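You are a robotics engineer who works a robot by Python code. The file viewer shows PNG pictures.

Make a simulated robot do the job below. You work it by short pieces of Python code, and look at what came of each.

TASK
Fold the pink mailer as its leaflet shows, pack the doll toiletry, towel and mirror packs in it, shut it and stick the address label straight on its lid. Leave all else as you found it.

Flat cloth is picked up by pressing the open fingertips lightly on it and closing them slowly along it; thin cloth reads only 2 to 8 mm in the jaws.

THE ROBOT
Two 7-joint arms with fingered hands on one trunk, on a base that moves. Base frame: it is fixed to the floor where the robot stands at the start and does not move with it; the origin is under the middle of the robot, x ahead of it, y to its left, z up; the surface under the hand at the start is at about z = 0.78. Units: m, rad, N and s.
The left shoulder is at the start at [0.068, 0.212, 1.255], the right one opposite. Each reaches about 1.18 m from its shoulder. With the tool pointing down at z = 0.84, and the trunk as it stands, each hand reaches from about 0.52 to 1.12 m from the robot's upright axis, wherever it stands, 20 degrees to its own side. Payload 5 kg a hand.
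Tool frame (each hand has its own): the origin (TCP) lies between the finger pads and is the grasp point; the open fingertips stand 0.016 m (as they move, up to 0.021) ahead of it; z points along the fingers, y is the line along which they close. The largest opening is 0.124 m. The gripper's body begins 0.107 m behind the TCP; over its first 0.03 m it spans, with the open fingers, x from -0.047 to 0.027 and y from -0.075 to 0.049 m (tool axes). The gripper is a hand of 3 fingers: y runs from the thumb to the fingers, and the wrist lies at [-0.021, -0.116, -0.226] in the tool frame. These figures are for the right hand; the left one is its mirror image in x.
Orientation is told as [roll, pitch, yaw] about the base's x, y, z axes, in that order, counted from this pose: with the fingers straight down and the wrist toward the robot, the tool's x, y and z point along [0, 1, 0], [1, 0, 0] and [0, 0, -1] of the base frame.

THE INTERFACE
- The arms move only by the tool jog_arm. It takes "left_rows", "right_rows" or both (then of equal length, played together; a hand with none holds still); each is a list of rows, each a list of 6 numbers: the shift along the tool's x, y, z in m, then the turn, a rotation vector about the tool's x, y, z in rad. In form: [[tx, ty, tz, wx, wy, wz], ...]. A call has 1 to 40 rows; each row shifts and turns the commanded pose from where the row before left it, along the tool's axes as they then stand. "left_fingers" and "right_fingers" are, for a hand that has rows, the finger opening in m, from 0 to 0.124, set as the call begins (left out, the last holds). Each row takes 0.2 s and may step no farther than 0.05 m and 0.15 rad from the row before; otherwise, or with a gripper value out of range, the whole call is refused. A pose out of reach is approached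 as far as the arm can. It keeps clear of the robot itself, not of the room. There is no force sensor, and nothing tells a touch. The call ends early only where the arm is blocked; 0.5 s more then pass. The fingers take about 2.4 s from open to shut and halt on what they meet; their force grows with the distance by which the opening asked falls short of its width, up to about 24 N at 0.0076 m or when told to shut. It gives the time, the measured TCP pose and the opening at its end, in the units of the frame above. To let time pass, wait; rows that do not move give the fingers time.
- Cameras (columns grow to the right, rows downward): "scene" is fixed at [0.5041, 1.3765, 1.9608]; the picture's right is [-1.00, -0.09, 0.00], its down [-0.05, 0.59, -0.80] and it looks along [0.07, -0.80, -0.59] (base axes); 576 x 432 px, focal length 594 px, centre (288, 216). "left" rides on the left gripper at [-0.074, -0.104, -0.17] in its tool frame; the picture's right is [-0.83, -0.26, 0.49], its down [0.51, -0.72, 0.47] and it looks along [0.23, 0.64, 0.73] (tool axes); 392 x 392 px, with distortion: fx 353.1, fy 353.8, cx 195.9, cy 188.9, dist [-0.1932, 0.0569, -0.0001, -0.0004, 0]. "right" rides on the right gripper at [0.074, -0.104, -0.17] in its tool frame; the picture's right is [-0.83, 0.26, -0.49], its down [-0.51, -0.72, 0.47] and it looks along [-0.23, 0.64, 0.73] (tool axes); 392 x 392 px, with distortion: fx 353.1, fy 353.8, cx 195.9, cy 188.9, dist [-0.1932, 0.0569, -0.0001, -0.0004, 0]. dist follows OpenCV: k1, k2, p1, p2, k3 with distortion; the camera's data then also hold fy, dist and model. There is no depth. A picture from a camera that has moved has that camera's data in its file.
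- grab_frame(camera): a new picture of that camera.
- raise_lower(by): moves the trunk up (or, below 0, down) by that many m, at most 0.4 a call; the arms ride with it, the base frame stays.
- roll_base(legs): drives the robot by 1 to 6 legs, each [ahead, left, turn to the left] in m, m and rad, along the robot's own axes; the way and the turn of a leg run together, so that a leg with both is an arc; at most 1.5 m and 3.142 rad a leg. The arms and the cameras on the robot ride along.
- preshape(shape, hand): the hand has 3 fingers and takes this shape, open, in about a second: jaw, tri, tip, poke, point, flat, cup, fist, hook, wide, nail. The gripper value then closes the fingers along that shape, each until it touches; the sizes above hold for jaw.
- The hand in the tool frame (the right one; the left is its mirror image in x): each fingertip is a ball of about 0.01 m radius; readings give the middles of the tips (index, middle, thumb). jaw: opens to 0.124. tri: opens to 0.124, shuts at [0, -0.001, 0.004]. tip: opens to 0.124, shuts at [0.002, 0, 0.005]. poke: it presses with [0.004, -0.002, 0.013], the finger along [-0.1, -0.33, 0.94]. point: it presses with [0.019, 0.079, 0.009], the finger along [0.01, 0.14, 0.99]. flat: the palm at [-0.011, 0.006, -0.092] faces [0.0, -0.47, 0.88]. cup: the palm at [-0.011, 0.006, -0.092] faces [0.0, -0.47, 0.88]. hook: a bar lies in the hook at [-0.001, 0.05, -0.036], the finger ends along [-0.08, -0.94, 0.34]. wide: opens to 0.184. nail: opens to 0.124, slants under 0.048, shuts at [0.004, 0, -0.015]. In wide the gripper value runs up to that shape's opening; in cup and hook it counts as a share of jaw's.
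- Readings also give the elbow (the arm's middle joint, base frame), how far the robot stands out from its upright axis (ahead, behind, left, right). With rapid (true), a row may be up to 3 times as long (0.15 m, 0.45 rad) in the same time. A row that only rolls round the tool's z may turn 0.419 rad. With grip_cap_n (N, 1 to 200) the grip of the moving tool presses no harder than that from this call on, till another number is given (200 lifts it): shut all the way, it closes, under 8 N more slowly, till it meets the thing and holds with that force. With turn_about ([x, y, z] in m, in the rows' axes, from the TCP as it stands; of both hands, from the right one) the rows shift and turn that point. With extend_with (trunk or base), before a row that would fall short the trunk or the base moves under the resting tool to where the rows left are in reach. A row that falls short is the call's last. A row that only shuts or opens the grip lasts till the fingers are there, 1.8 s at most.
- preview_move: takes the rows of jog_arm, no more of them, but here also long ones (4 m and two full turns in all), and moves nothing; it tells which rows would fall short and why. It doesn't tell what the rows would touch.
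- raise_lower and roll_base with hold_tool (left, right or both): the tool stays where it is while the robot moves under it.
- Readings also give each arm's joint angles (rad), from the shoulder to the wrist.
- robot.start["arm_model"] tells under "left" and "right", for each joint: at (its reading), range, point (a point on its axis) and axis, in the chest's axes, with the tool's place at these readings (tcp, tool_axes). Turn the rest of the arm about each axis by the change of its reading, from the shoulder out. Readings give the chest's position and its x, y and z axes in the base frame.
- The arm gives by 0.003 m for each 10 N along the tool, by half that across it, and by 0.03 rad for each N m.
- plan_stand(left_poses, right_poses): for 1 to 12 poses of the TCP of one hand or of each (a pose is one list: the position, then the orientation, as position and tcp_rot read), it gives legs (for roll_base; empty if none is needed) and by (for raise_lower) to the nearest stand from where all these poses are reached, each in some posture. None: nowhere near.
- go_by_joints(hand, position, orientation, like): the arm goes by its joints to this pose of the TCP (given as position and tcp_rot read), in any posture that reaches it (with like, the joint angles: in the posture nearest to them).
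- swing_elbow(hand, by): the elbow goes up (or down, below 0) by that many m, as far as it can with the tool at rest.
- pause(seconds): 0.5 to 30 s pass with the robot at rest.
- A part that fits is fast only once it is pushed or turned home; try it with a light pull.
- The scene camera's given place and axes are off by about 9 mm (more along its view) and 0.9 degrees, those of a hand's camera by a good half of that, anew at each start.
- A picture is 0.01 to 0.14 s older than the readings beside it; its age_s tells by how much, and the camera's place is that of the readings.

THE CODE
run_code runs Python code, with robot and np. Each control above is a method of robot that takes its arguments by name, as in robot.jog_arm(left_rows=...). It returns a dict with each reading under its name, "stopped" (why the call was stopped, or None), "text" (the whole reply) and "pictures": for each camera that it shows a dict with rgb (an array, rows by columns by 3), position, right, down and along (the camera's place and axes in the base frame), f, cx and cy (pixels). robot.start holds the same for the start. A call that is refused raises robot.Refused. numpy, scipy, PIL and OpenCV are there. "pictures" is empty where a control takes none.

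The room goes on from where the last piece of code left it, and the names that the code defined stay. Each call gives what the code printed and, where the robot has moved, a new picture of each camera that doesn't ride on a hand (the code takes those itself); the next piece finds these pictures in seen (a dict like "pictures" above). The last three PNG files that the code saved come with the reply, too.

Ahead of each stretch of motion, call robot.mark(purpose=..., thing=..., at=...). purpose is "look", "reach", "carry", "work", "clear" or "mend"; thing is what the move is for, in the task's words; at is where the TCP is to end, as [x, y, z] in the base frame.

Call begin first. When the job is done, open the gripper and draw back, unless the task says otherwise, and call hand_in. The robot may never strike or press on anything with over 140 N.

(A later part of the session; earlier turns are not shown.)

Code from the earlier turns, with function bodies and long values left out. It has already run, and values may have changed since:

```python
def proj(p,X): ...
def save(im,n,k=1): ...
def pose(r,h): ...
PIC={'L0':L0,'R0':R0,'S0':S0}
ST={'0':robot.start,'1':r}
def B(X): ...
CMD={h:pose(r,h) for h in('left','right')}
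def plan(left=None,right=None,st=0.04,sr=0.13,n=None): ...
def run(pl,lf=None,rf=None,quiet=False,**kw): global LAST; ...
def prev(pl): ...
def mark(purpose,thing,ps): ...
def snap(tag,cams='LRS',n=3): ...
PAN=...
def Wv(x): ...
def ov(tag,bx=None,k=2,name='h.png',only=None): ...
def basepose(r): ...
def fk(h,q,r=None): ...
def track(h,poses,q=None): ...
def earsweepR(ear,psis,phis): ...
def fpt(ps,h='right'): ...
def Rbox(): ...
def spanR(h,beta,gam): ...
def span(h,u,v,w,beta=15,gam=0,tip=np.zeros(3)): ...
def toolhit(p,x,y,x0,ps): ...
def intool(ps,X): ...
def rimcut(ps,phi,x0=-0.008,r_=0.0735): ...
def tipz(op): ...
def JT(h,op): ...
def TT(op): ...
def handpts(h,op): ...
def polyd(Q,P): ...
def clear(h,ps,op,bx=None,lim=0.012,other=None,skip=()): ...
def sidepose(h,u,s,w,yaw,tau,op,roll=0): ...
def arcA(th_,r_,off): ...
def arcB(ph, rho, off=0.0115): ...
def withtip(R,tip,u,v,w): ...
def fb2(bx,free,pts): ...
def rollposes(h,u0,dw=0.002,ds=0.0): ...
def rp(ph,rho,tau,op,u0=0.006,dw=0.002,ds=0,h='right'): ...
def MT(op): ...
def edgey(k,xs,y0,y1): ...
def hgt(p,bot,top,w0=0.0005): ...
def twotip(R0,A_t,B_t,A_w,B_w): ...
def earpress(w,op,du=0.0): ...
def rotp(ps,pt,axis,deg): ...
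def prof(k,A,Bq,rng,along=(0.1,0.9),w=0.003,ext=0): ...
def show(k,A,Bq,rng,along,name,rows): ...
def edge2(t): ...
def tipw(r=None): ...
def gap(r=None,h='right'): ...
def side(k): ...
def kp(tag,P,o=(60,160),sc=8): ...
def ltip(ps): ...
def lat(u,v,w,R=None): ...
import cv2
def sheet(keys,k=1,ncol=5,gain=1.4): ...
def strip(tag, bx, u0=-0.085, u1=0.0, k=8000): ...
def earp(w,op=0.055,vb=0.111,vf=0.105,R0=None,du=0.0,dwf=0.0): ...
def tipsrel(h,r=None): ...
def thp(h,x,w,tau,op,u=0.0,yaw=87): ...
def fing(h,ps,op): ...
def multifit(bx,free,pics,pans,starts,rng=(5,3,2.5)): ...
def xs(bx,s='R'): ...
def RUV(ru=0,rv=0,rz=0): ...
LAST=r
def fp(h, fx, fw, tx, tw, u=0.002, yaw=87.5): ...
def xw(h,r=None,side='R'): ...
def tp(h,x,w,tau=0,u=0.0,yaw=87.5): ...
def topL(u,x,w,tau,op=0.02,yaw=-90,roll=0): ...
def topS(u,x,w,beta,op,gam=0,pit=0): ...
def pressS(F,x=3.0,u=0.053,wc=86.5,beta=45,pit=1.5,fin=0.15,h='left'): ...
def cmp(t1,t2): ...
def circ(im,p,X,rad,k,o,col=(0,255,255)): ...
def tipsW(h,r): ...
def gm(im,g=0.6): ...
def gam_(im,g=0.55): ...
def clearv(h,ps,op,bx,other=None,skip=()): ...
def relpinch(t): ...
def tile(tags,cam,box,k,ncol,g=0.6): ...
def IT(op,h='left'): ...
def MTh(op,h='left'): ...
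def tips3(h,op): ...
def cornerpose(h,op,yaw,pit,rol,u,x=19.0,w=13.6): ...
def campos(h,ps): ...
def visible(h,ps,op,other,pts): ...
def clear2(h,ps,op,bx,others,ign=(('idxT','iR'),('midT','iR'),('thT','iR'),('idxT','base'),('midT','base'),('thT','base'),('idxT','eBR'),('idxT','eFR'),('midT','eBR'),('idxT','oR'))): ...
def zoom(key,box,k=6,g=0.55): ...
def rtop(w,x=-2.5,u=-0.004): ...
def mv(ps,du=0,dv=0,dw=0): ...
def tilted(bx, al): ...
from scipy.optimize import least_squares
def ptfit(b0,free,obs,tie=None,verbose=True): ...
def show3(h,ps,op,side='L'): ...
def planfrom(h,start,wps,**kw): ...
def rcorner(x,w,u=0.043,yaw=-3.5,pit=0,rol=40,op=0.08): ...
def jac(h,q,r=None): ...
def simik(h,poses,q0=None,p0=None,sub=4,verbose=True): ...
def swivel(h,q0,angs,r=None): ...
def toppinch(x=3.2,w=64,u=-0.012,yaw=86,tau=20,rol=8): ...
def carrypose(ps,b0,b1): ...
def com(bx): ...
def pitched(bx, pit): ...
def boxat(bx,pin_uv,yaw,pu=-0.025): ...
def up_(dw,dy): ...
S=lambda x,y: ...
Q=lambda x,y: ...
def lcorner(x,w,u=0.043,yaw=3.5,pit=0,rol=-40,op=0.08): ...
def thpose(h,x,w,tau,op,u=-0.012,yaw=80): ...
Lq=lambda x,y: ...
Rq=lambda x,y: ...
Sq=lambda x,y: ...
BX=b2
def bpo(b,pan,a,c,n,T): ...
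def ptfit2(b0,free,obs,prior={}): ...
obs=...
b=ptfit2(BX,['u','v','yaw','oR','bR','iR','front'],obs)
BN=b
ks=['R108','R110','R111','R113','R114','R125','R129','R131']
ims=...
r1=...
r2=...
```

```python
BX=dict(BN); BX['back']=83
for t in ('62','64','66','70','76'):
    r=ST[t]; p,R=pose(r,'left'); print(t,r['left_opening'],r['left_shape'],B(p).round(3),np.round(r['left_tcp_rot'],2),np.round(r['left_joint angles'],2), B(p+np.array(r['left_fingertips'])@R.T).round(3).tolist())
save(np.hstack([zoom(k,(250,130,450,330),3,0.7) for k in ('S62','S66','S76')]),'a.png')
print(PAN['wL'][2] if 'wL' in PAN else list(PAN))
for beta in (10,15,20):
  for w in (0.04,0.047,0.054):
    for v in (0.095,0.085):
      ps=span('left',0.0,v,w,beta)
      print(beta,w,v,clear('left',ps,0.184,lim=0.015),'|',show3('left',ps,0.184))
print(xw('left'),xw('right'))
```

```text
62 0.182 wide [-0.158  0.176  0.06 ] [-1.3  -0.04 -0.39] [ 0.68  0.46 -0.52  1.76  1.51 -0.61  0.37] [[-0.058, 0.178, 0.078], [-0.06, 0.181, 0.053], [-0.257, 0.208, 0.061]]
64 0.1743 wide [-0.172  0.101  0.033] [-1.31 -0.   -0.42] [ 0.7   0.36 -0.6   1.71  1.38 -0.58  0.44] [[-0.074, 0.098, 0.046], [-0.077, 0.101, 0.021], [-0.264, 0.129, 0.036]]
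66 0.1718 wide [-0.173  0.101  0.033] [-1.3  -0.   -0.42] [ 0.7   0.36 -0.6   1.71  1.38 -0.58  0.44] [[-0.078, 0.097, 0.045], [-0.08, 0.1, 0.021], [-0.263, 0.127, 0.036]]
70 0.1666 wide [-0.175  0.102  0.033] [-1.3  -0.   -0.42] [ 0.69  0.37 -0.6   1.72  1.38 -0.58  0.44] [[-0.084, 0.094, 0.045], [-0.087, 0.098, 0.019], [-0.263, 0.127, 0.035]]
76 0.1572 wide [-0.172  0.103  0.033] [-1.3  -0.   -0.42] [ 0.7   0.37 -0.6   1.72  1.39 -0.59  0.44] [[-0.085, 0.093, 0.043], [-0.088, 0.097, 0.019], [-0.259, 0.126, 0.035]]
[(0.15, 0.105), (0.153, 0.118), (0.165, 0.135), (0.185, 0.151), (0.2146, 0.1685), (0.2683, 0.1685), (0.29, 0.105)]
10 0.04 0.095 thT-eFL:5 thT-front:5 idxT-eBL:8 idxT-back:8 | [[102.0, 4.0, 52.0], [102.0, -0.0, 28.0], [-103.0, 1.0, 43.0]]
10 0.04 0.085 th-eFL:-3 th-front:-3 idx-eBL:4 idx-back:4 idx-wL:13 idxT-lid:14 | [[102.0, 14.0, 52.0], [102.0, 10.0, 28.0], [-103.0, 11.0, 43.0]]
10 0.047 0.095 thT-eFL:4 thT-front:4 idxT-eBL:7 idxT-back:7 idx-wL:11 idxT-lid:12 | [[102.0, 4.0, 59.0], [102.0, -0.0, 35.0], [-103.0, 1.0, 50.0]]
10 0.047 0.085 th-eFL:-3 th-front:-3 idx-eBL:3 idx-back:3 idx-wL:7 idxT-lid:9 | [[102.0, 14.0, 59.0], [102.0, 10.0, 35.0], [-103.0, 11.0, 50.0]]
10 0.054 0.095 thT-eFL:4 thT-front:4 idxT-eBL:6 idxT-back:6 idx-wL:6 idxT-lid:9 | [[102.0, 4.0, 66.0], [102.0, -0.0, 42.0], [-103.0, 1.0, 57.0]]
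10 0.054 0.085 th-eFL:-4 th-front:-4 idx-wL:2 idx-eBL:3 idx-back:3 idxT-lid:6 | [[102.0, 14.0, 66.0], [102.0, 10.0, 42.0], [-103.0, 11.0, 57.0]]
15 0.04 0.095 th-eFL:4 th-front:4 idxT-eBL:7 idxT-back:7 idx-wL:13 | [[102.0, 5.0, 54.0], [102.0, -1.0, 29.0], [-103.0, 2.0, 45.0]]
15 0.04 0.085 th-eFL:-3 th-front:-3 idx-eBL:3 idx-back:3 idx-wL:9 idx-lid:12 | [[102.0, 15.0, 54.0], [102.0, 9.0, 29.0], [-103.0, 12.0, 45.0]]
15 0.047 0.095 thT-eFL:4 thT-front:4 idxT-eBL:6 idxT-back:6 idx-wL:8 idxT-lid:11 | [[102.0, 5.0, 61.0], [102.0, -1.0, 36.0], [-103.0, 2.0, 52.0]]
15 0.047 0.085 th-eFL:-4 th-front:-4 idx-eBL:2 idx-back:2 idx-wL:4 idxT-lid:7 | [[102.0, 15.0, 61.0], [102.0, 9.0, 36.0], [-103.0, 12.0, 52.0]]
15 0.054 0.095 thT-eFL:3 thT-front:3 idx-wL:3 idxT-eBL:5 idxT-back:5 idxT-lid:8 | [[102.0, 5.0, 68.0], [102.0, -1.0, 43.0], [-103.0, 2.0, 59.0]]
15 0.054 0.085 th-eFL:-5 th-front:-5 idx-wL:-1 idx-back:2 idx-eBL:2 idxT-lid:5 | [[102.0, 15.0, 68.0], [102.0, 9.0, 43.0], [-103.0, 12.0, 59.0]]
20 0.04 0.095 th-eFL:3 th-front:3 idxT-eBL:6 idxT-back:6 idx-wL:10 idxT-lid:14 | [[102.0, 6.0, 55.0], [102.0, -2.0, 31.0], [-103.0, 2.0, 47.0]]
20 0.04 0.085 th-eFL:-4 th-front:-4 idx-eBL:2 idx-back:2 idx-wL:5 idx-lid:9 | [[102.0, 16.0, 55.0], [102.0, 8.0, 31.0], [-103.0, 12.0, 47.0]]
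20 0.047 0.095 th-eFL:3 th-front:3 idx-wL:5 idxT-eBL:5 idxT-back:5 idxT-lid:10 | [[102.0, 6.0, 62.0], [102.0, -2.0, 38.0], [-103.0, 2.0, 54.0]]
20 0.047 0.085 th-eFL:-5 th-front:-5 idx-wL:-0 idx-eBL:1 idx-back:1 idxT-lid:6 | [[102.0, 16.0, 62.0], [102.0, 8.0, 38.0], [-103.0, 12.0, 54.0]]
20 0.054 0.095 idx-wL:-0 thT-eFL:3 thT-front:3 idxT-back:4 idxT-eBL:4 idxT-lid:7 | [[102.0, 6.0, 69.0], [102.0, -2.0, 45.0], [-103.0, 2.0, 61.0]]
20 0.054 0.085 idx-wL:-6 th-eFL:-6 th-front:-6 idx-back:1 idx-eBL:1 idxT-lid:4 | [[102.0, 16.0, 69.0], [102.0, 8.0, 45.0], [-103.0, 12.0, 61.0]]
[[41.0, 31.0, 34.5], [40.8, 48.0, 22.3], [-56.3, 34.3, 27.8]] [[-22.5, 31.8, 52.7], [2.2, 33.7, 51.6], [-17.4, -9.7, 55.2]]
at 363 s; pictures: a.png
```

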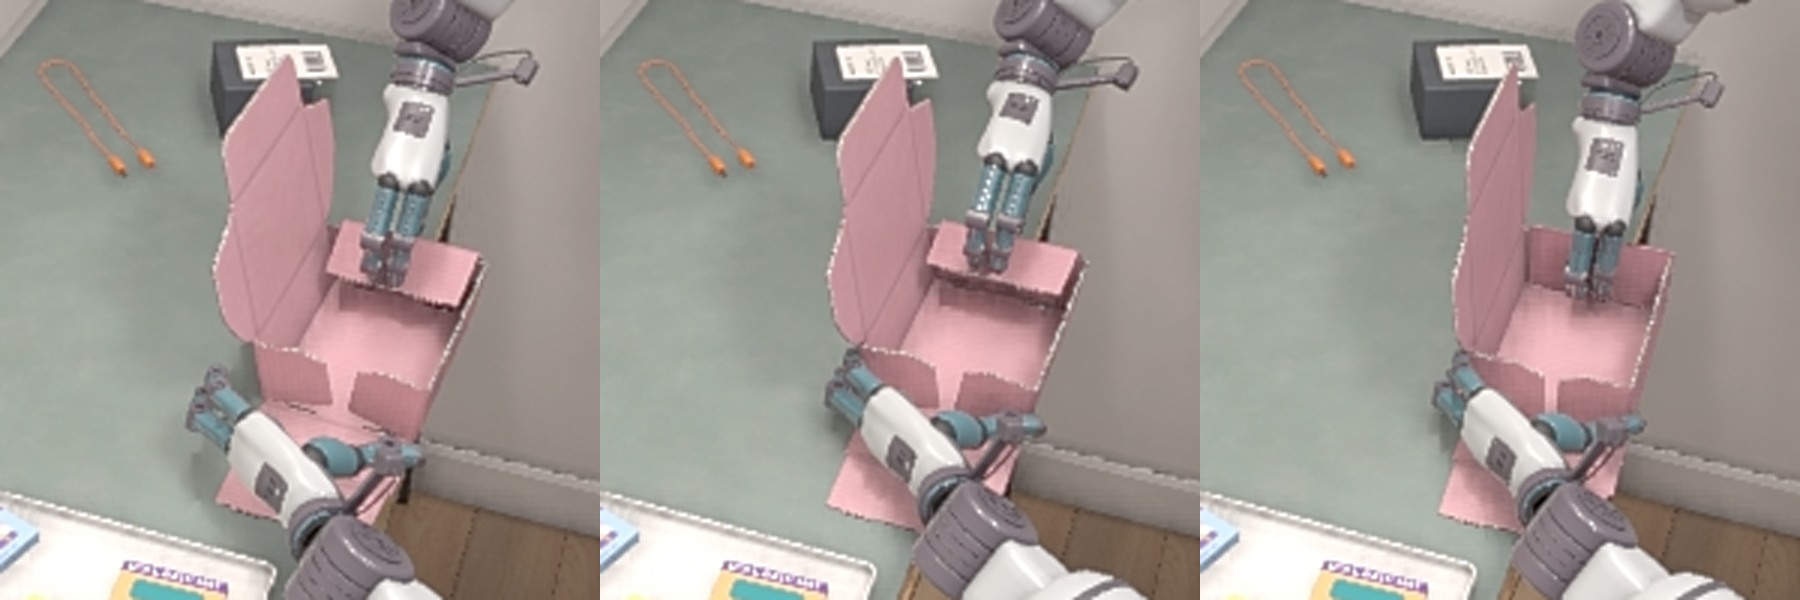

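```python
print(show3('left',CMD['left'],0.08,'R'),show3('right',CMD['right'],0.027,'R'))
Lw=[lcorner(30,20,0.042,4),lcorner(35,14,0.043,4),lcorner(35.5,9,0.043,4)]
r0=CMD['right']
Rw=[mv(r0,0,-2.5,0),mv(r0,0,-4.5,0),mv(r0,0,-5.5,0)]
for p in Lw: print(show3('left',p,0.08,'R'),clear('left',p,0.08,other=(Rw[-1],0.027)))
pl={'left':Lw,'right':Rw}
print(prev(pl))
mark('mend','pink mailer right inner wall',Lw[-1])
run(pl)
print(xw('left'),xw('right'))
snap('157'); ov('157',BX,only=('oR','bR','iR','front','eFR'))
```

```text
[[42.0, 24.0, 38.0], [40.0, 43.0, 22.0], [-59.0, 23.0, 33.0]] [[-23.0, 40.0, 53.0], [2.0, 39.0, 53.0], [-16.0, -7.0, 54.0]]
[[42.0, 30.0, 36.0], [41.0, 49.0, 20.0], [-59.0, 31.0, 31.0]] thT-iR:-3 midT-base:7 midT-table:9 thT-front:9 th-OTHERidx:12
[[43.0, 35.0, 30.0], [42.0, 54.0, 14.0], [-58.0, 36.0, 25.0]] thT-iR:0 midT-base:1 midT-table:3 thT-front:10 th-OTHERidx:14
[[43.0, 35.0, 25.0], [42.0, 55.0, 9.0], [-58.0, 36.0, 20.0]] midT-base:-4 midT-table:-2 thT-iR:-1 thT-front:9 th-OTHERidx:16
every row is in reach
left fingertips at the last pose, as now bent (base frame): [[0.463, -0.173, 0.802], [0.459, -0.156, 0.788], [0.366, -0.185, 0.795]]
right fingertips at the last pose, as now bent (base frame): [[0.401, -0.19, 0.833], [0.424, -0.184, 0.832], [0.413, -0.23, 0.835]]
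{'stopped': None, 'text': 'every row is in reach\nleft fingertips at the last pose, as now bent (base frame): [[0.463, -0.173, 0.802], [0.459, -0.156, 0.788], [0.366, -0.185, 0.795]]\nright fingertips at the last pose, as now bent (base frame): [[0.401, -0.19, 0.833], [0.424, -0.184, 0.832], [0.413, -0.23, 0.835]]', 'every row is in reach': '', 'left fingertips at the last pose, as now bent (base frame)': [[0.463, -0.173, 0.802], [0.459, -0.156, 0.788], [0.366, -0.185, 0.795]], 'right fingertips at the last pose, as now bent (base frame)': [[0.401, -0.19, 0.833], [0.424, -0.184, 0.832], [0.413, -0.23, 0.835]], 'pictures': {}}
t 363.8 stopped None
left [-0.1033 -0.0611  0.0276] [ 28.5  -0.5 -40.3] err mm [-3.   2.6  4.9] deg 0.7 open 0.08 elbow [-0.48  0.41  0.09] q [1.025, 0.023, -1.059, 1.623, -0.188, -1.281, 1.861]
   tips [[-0.055, -0.0458, 0.0298], [-0.064, -0.0306, 0.0156], [-0.1456, -0.0854, 0.023]]
right [-0.0931 -0.0956  0.0544] [111.2   0.3  -0.1] err mm [ 1.5 -1.  -2.6] deg 0.4 open 0.0249 elbow [-0.37 -0.28  0.56] q [-0.836, 2.457, 0.543, 1.326, -0.26, 1.033, 1.07]
   tips [[-0.1086, -0.0812, 0.0508], [-0.0868, -0.0694, 0.0497], [-0.0896, -0.1109, 0.0533]]
EXTRA ["left joints allow a turn about the tool's z of: [6.283, -1.92]", "right joints allow a turn about the tool's z of: [4.014, -5.76]"]
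[[41.3, 39.6, 29.8], [39.4, 57.2, 15.6], [-57.5, 40.6, 23.0]] [[-22.1, 29.2, 50.8], [2.6, 31.1, 49.7], [-16.9, -5.7, 53.3]]
at 364 s; pictures: scene, h.png
```

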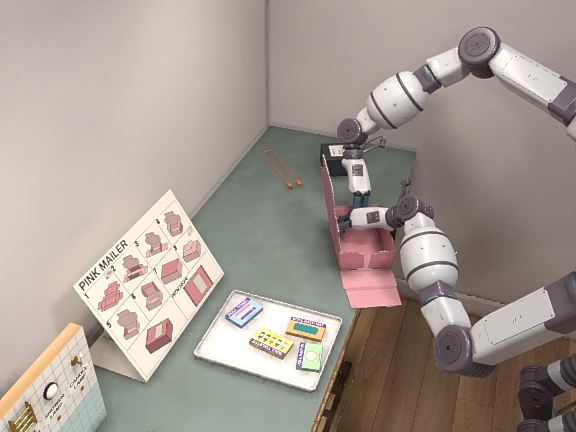

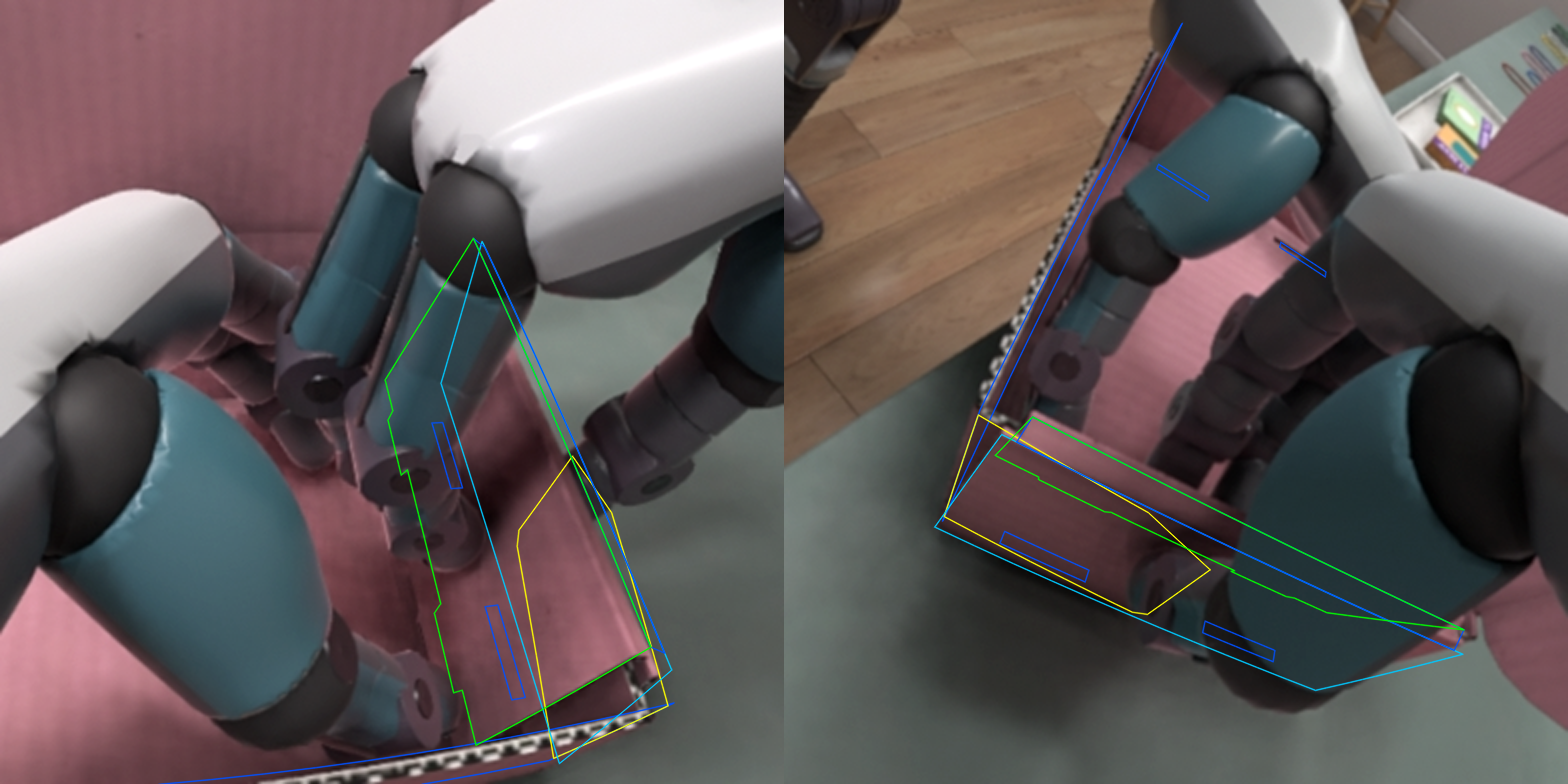

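```python
mark('mend','pink mailer right wall top',rtop(97,2.5))
Rw=[tp('right',11,62,0,-0.014,88),tp('right',9,85,0,-0.01,89),tp('right',6,99,0,-0.006,90)]
pl=plan(right=Rw,st=0.02); pl['left']=[CMD['left']]*len(pl['right'])
prev(pl); run(pl,rf=0.033,quiet=True)
pl={'right':[rtop(99,4),rtop(98,2.5)]+[rtop(98,2.5)]*2}; pl['left']=[CMD['left']]*4
run(pl,rf=0.0)
print(xw('left'),xw('right'))
snap('158'); ov('158',BX,only=('oR','bR','iR','front','eFR'))
```

```text
every row is in reach
left fingertips at the last pose, as now bent (base frame): [[0.464, -0.174, 0.804], [0.459, -0.157, 0.79], [0.366, -0.189, 0.798]]
right fingertips at the last pose, as now bent (base frame): [[0.41, -0.194, 0.879], [0.433, -0.187, 0.878], [0.422, -0.227, 0.882]]
t 366.3 stopped None
right [-0.0814 -0.097   0.1031] [114.    0.1  -0.2] err mm [-0.3  1.2  1.1] deg 0.3 open 0.0008 elbow [-0.37 -0.28  0.57] q [-0.799, 2.442, 0.602, 1.307, -0.325, 1.134, 1.108]
   tips [[-0.0926, -0.093, 0.0972], [-0.0711, -0.0833, 0.098], [-0.0753, -0.1092, 0.0997]]
left [-0.1032 -0.0622  0.027 ] [ 28.6  -0.9 -39.9] err mm [-2.9  1.5  4.3] deg 1.0 open 0.079 elbow [-0.48  0.41  0.08] q [1.028, 0.017, -1.065, 1.618, -0.197, -1.288, 1.861]
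   tips [[-0.0555, -0.0466, 0.0295], [-0.0636, -0.0329, 0.0154], [-0.1451, -0.0871, 0.0221]]
EXTRA ["left joints allow a turn about the tool's z of: [6.283, -1.92]", "right joints allow a turn about the tool's z of: [4.189, -4.887]"]
[[40.5, 39.0, 29.5], [38.7, 54.8, 15.4], [-57.8, 38.8, 22.1]] [[-12.3, 11.9, 97.2], [11.3, 11.9, 98.0], [-3.2, -9.9, 99.7]]
at 366 s; pictures: scene, h.png
```

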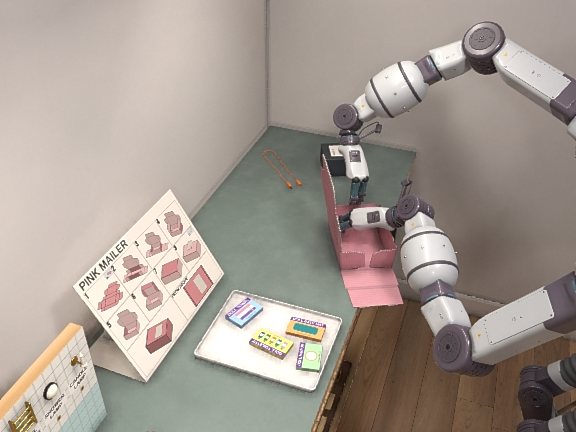

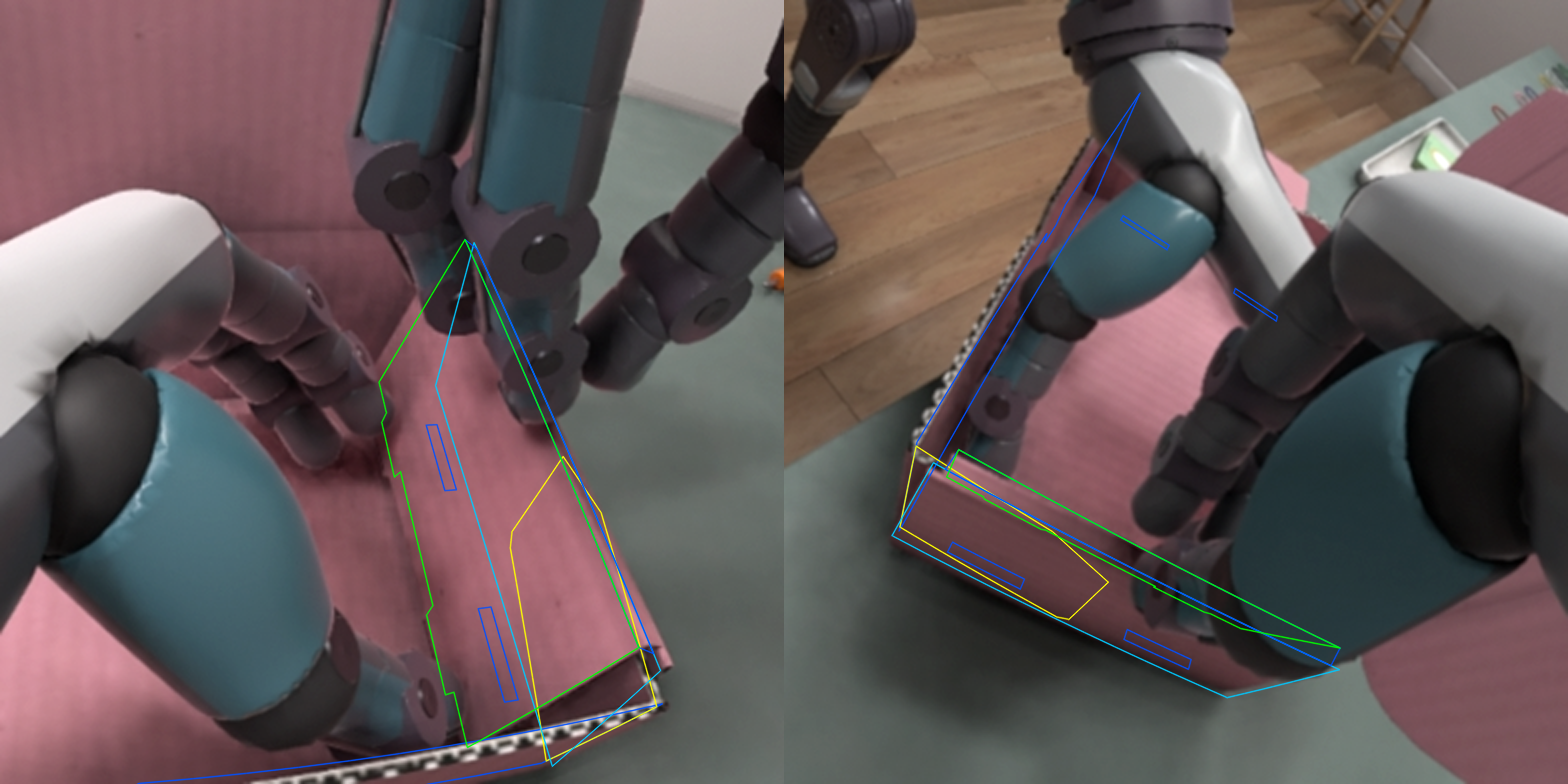

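```python
print(LAST['right_fingertips'],ST['129']['right_fingertips'],ST['131']['right_fingertips'],ST['127']['right_fingertips'])
r1=np.hstack([zoom('L158',(295,305,350,365),10,0.5),zoom('R158',(48,205,103,265),10,0.5),zoom('L158',(195,325,250,385),10,0.4)])
save(r1,'a.png')
```

```text
[[0.0086, 0.0082, 0.0059], [-0.015, 0.0083, 0.0052], [-0.0006, -0.0136, 0.0034]] [[0.0086, 0.0033, 0.005], [-0.0145, 0.0032, 0.0034], [-0.001, -0.0072, 0.0034]] [[0.0066, 0.0039, 0.0037], [-0.0144, 0.0022, 0.0027], [-0.0016, -0.0074, 0.0027]] [[0.009, 0.0041, 0.0051], [-0.015, 0.0021, 0.0028], [0.0006, -0.0067, 0.0024]]
at 366 s; pictures: a.png
```

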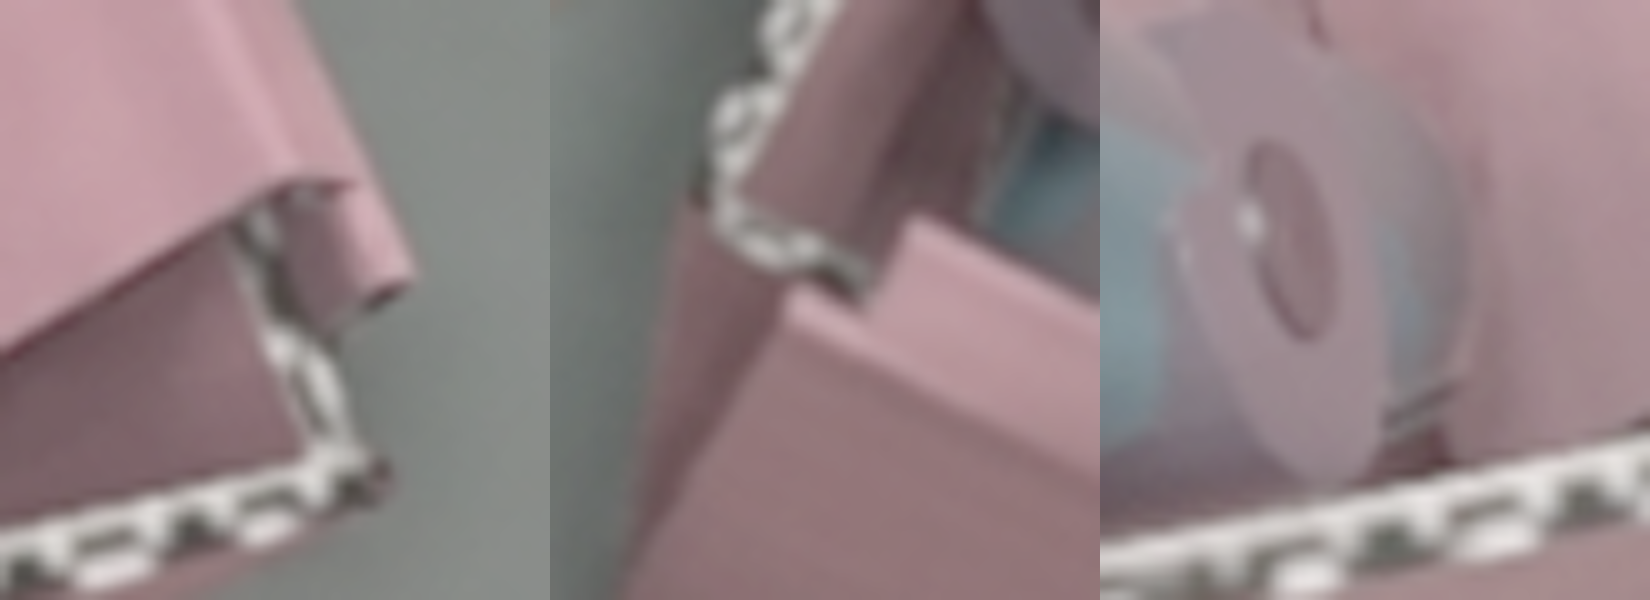

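```python
mark('work','pink mailer right wall top',rtop(82,3))
pl={'right':[rtop(95,1.5),rtop(91,1.2),rtop(87,1.8),rtop(84,2.5),rtop(81,3)]}; pl['left']=[CMD['left']]*5
run(pl)
print(xw('left'),xw('right'))
snap('159'); ov('159',BX,only=('oR','bR','iR','front','eFR'))
save(np.hstack([zoom('L159',(285,300,350,365),10,0.5),zoom('R159',(48,195,113,260),10,0.5)]),'a.png')
```

```text
t 367.6 stopped None
right [-0.0808 -0.0962  0.0897] [114.    0.1  -0.2] err mm [0.6 1.5 4.7] deg 0.3 open 0.0 elbow [-0.37 -0.29  0.56] q [-0.822, 2.449, 0.606, 1.29, -0.319, 1.127, 1.094]
   tips [[-0.0923, -0.0976, 0.0842], [-0.0657, -0.0893, 0.0879], [-0.0788, -0.1019, 0.0874]]
left [-0.1022 -0.0621  0.0279] [ 28.6  -1.  -40. ] err mm [-1.9  1.7  5.2] deg 1.1 open 0.0793 elbow [-0.48  0.41  0.08] q [1.028, 0.017, -1.065, 1.616, -0.199, -1.286, 1.861]
   tips [[-0.0545, -0.0465, 0.0305], [-0.0625, -0.0328, 0.0164], [-0.1442, -0.0869, 0.0229]]
EXTRA ["left joints allow a turn about the tool's z of: [6.283, -1.92]", "right joints allow a turn about the tool's z of: [4.189, -5.76]"]
[[41.5, 38.7, 30.5], [39.7, 54.5, 16.4], [-56.9, 38.6, 22.9]] [[-13.9, 7.6, 84.2], [13.7, 4.3, 87.9], [-3.4, -1.9, 87.4]]
at 368 s; pictures: scene, h.png, a.png
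```

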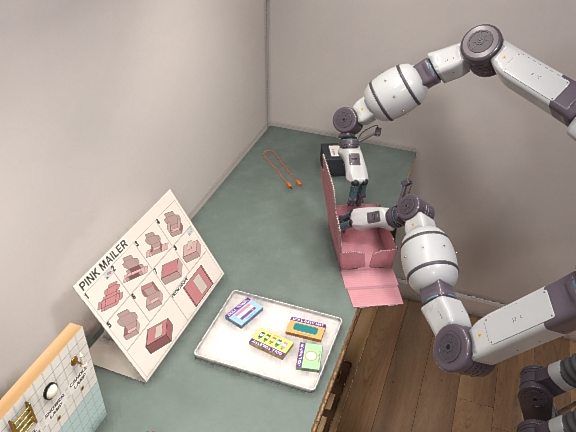

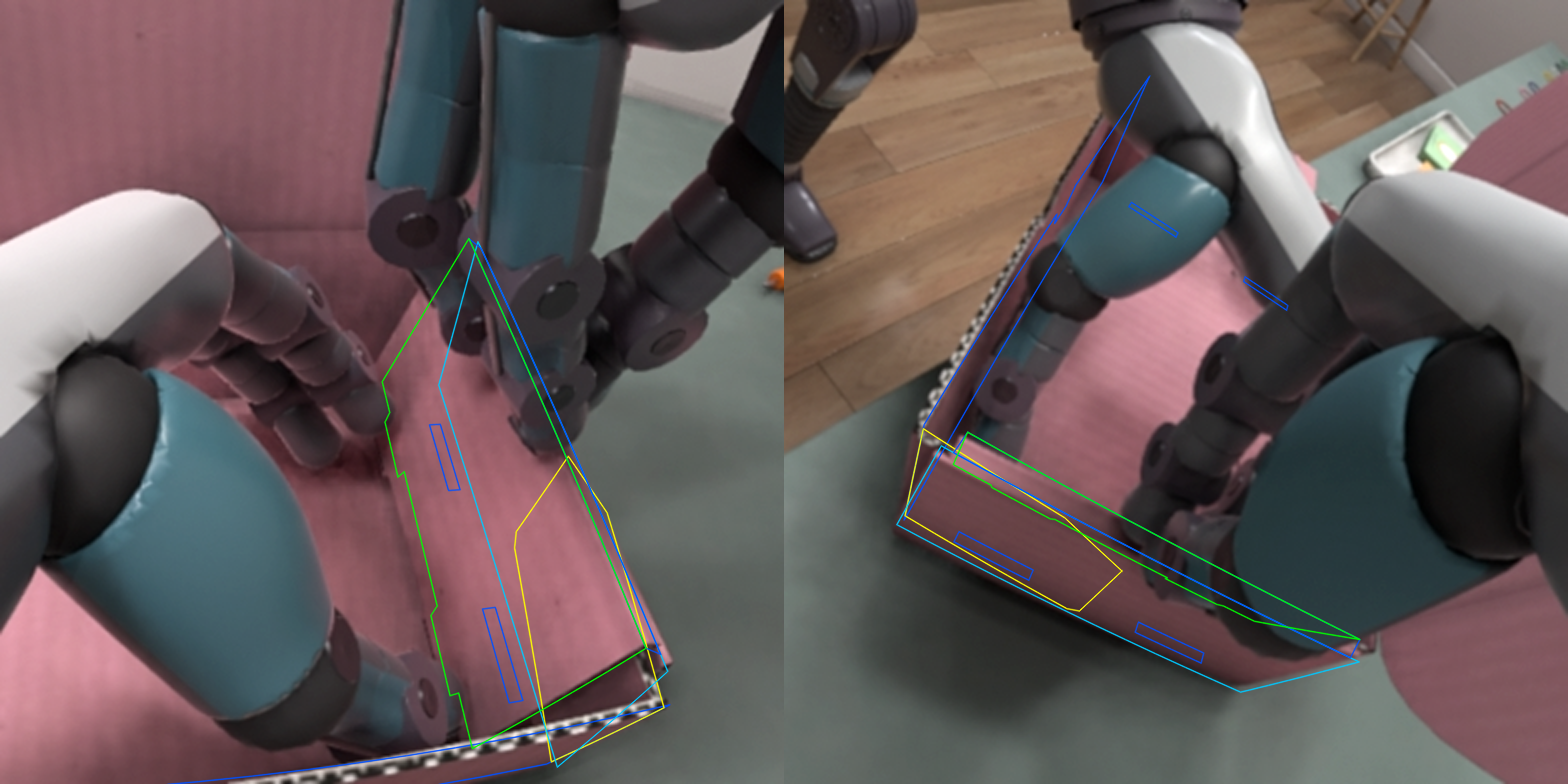

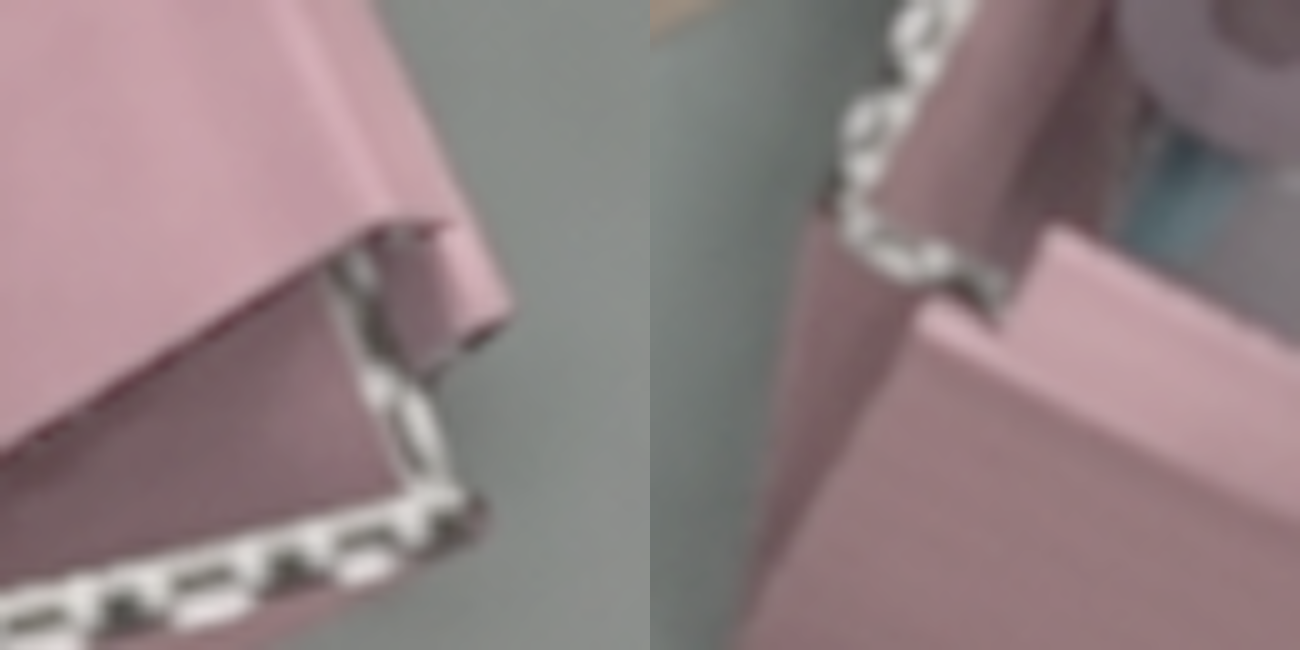

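```python
D={'125':(((265,315),9,(275,160),(195,160)),((110,175),9,(283,312),(322,180))),
'131':(((265,315),9,(350,162),(250,172)),((55,195),9,(245,310),(295,210))),
'156':(((270,320),9,(320,178),(245,168)),((82,195),9,(268,295),(322,182))),
'159':(((285,300),10,(450,222),(380,218)),((48,195),10,(350,330),(405,228)))}
for t,(l,r) in D.items():
    P=[]
    for j in (2,3):
        a=np.array(l[0])+np.array(l[j])/l[1]; b_=np.array(r[0])+np.array(r[j])/r[1]
        f=lambda X: np.r_[proj(PIC['L'+t],X)-a,proj(PIC['R'+t],X)-b_]
        s=least_squares(f,Wv([-0.15,-0.12,0.075])); P.append(B(s.x))
    d=P[1]-P[0]; print(t,P[0].round(4),(d*1000).round(1),'tilt',np.degrees(np.arctan2(d[2],np.hypot(d[0],d[1]))).round(0),s.fun.round(1))
for t in ('126','127','128','129','130','131','159'):
    r=ST[t]; p,R=pose(r,'right'); print(t,B(p).round(4),B(p+np.array(r['right_fingertips'])@R.T)[:,2].round(4))
```

```text
125 [-0.1592 -0.112   0.075 ] [-1.4  5.5  3.6] tilt 32.0 [0.5 2.3 2.6 0.5]
131 [-0.1584 -0.117   0.0741] [-1.6  6.6  2.9] tilt 23.0 [0.7 1.2 2.  0.4]
156 [-0.1435 -0.1288  0.0748] [-2.3  5.1  3.6] tilt 33.0 [0.7 2.1 2.5 0.6]
159 [-0.1421 -0.1293  0.0748] [-2.5  4.9  3.4] tilt 32.0 [1.  1.8 2.8 0.6]
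126 [-0.0928 -0.1042  0.1013] [0.0961 0.0965 0.0981]
127 [-0.0908 -0.1026  0.0919] [0.0868 0.0892 0.0895]
128 [-0.0911 -0.1043  0.0919] [0.0868 0.0885 0.0893]
129 [-0.0901 -0.1029  0.0905] [0.0855 0.0871 0.0871]
130 [-0.091  -0.1002  0.0893] [0.0853 0.088  0.0866]
131 [-0.0896 -0.1058  0.1026] [0.0989 0.1    0.0999]
159 [-0.0808 -0.0962  0.0897] [0.0842 0.0879 0.0874]
at 368 s; pictures: none, as the robot has not moved
```

```python
pl={'right':[rtop(79,4),rtop(77,5),rtop(75,5.5)]}; pl['left']=[CMD['left']]*3
run(pl)
print(xw('left'),xw('right'))
snap('160'); ov('160',BX,only=('oR','bR','iR','front','eFR'))
save(np.vstack([np.hstack([zoom('L'+t,(285,300,350,365),8,0.5),zoom('R'+t,(48,195,113,260),8,0.5),zoom('R'+t,(265,290,330,355),8,0.5)]) for t in ('159','160')]),'a.png')
```

```text
t 368.7 stopped None
right [-0.082  -0.0936  0.088 ] [113.9   0.2  -0.7] err mm [0.4 1.9 9. ] deg 0.7 open 0.0 elbow [-0.37 -0.29  0.56] q [-0.822, 2.449, 0.606, 1.299, -0.319, 1.114, 1.094]
   tips [[-0.0909, -0.0941, 0.0829], [-0.0674, -0.0898, 0.0876], [-0.0801, -0.1013, 0.085]]
left [-0.1026 -0.0621  0.0279] [ 28.6  -1.  -40. ] err mm [-2.3  1.7  5.2] deg 1.1 open 0.0794 elbow [-0.48  0.4   0.08] q [1.028, 0.016, -1.065, 1.614, -0.199, -1.285, 1.861]
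   tips [[-0.0552, -0.0474, 0.0303], [-0.0621, -0.0317, 0.0159], [-0.1453, -0.0889, 0.0242]]
EXTRA ["left joints allow a turn about the tool's z of: [6.283, -1.92]", "right joints allow a turn about the tool's z of: [4.189, -5.76]"]
[[40.5, 38.2, 30.3], [40.6, 55.4, 15.9], [-58.7, 37.2, 24.2]] [[-11.2, 10.2, 82.9], [12.0, 4.5, 87.6], [-4.3, -0.8, 85.0]]
at 369 s; pictures: scene, h.png, a.png
```

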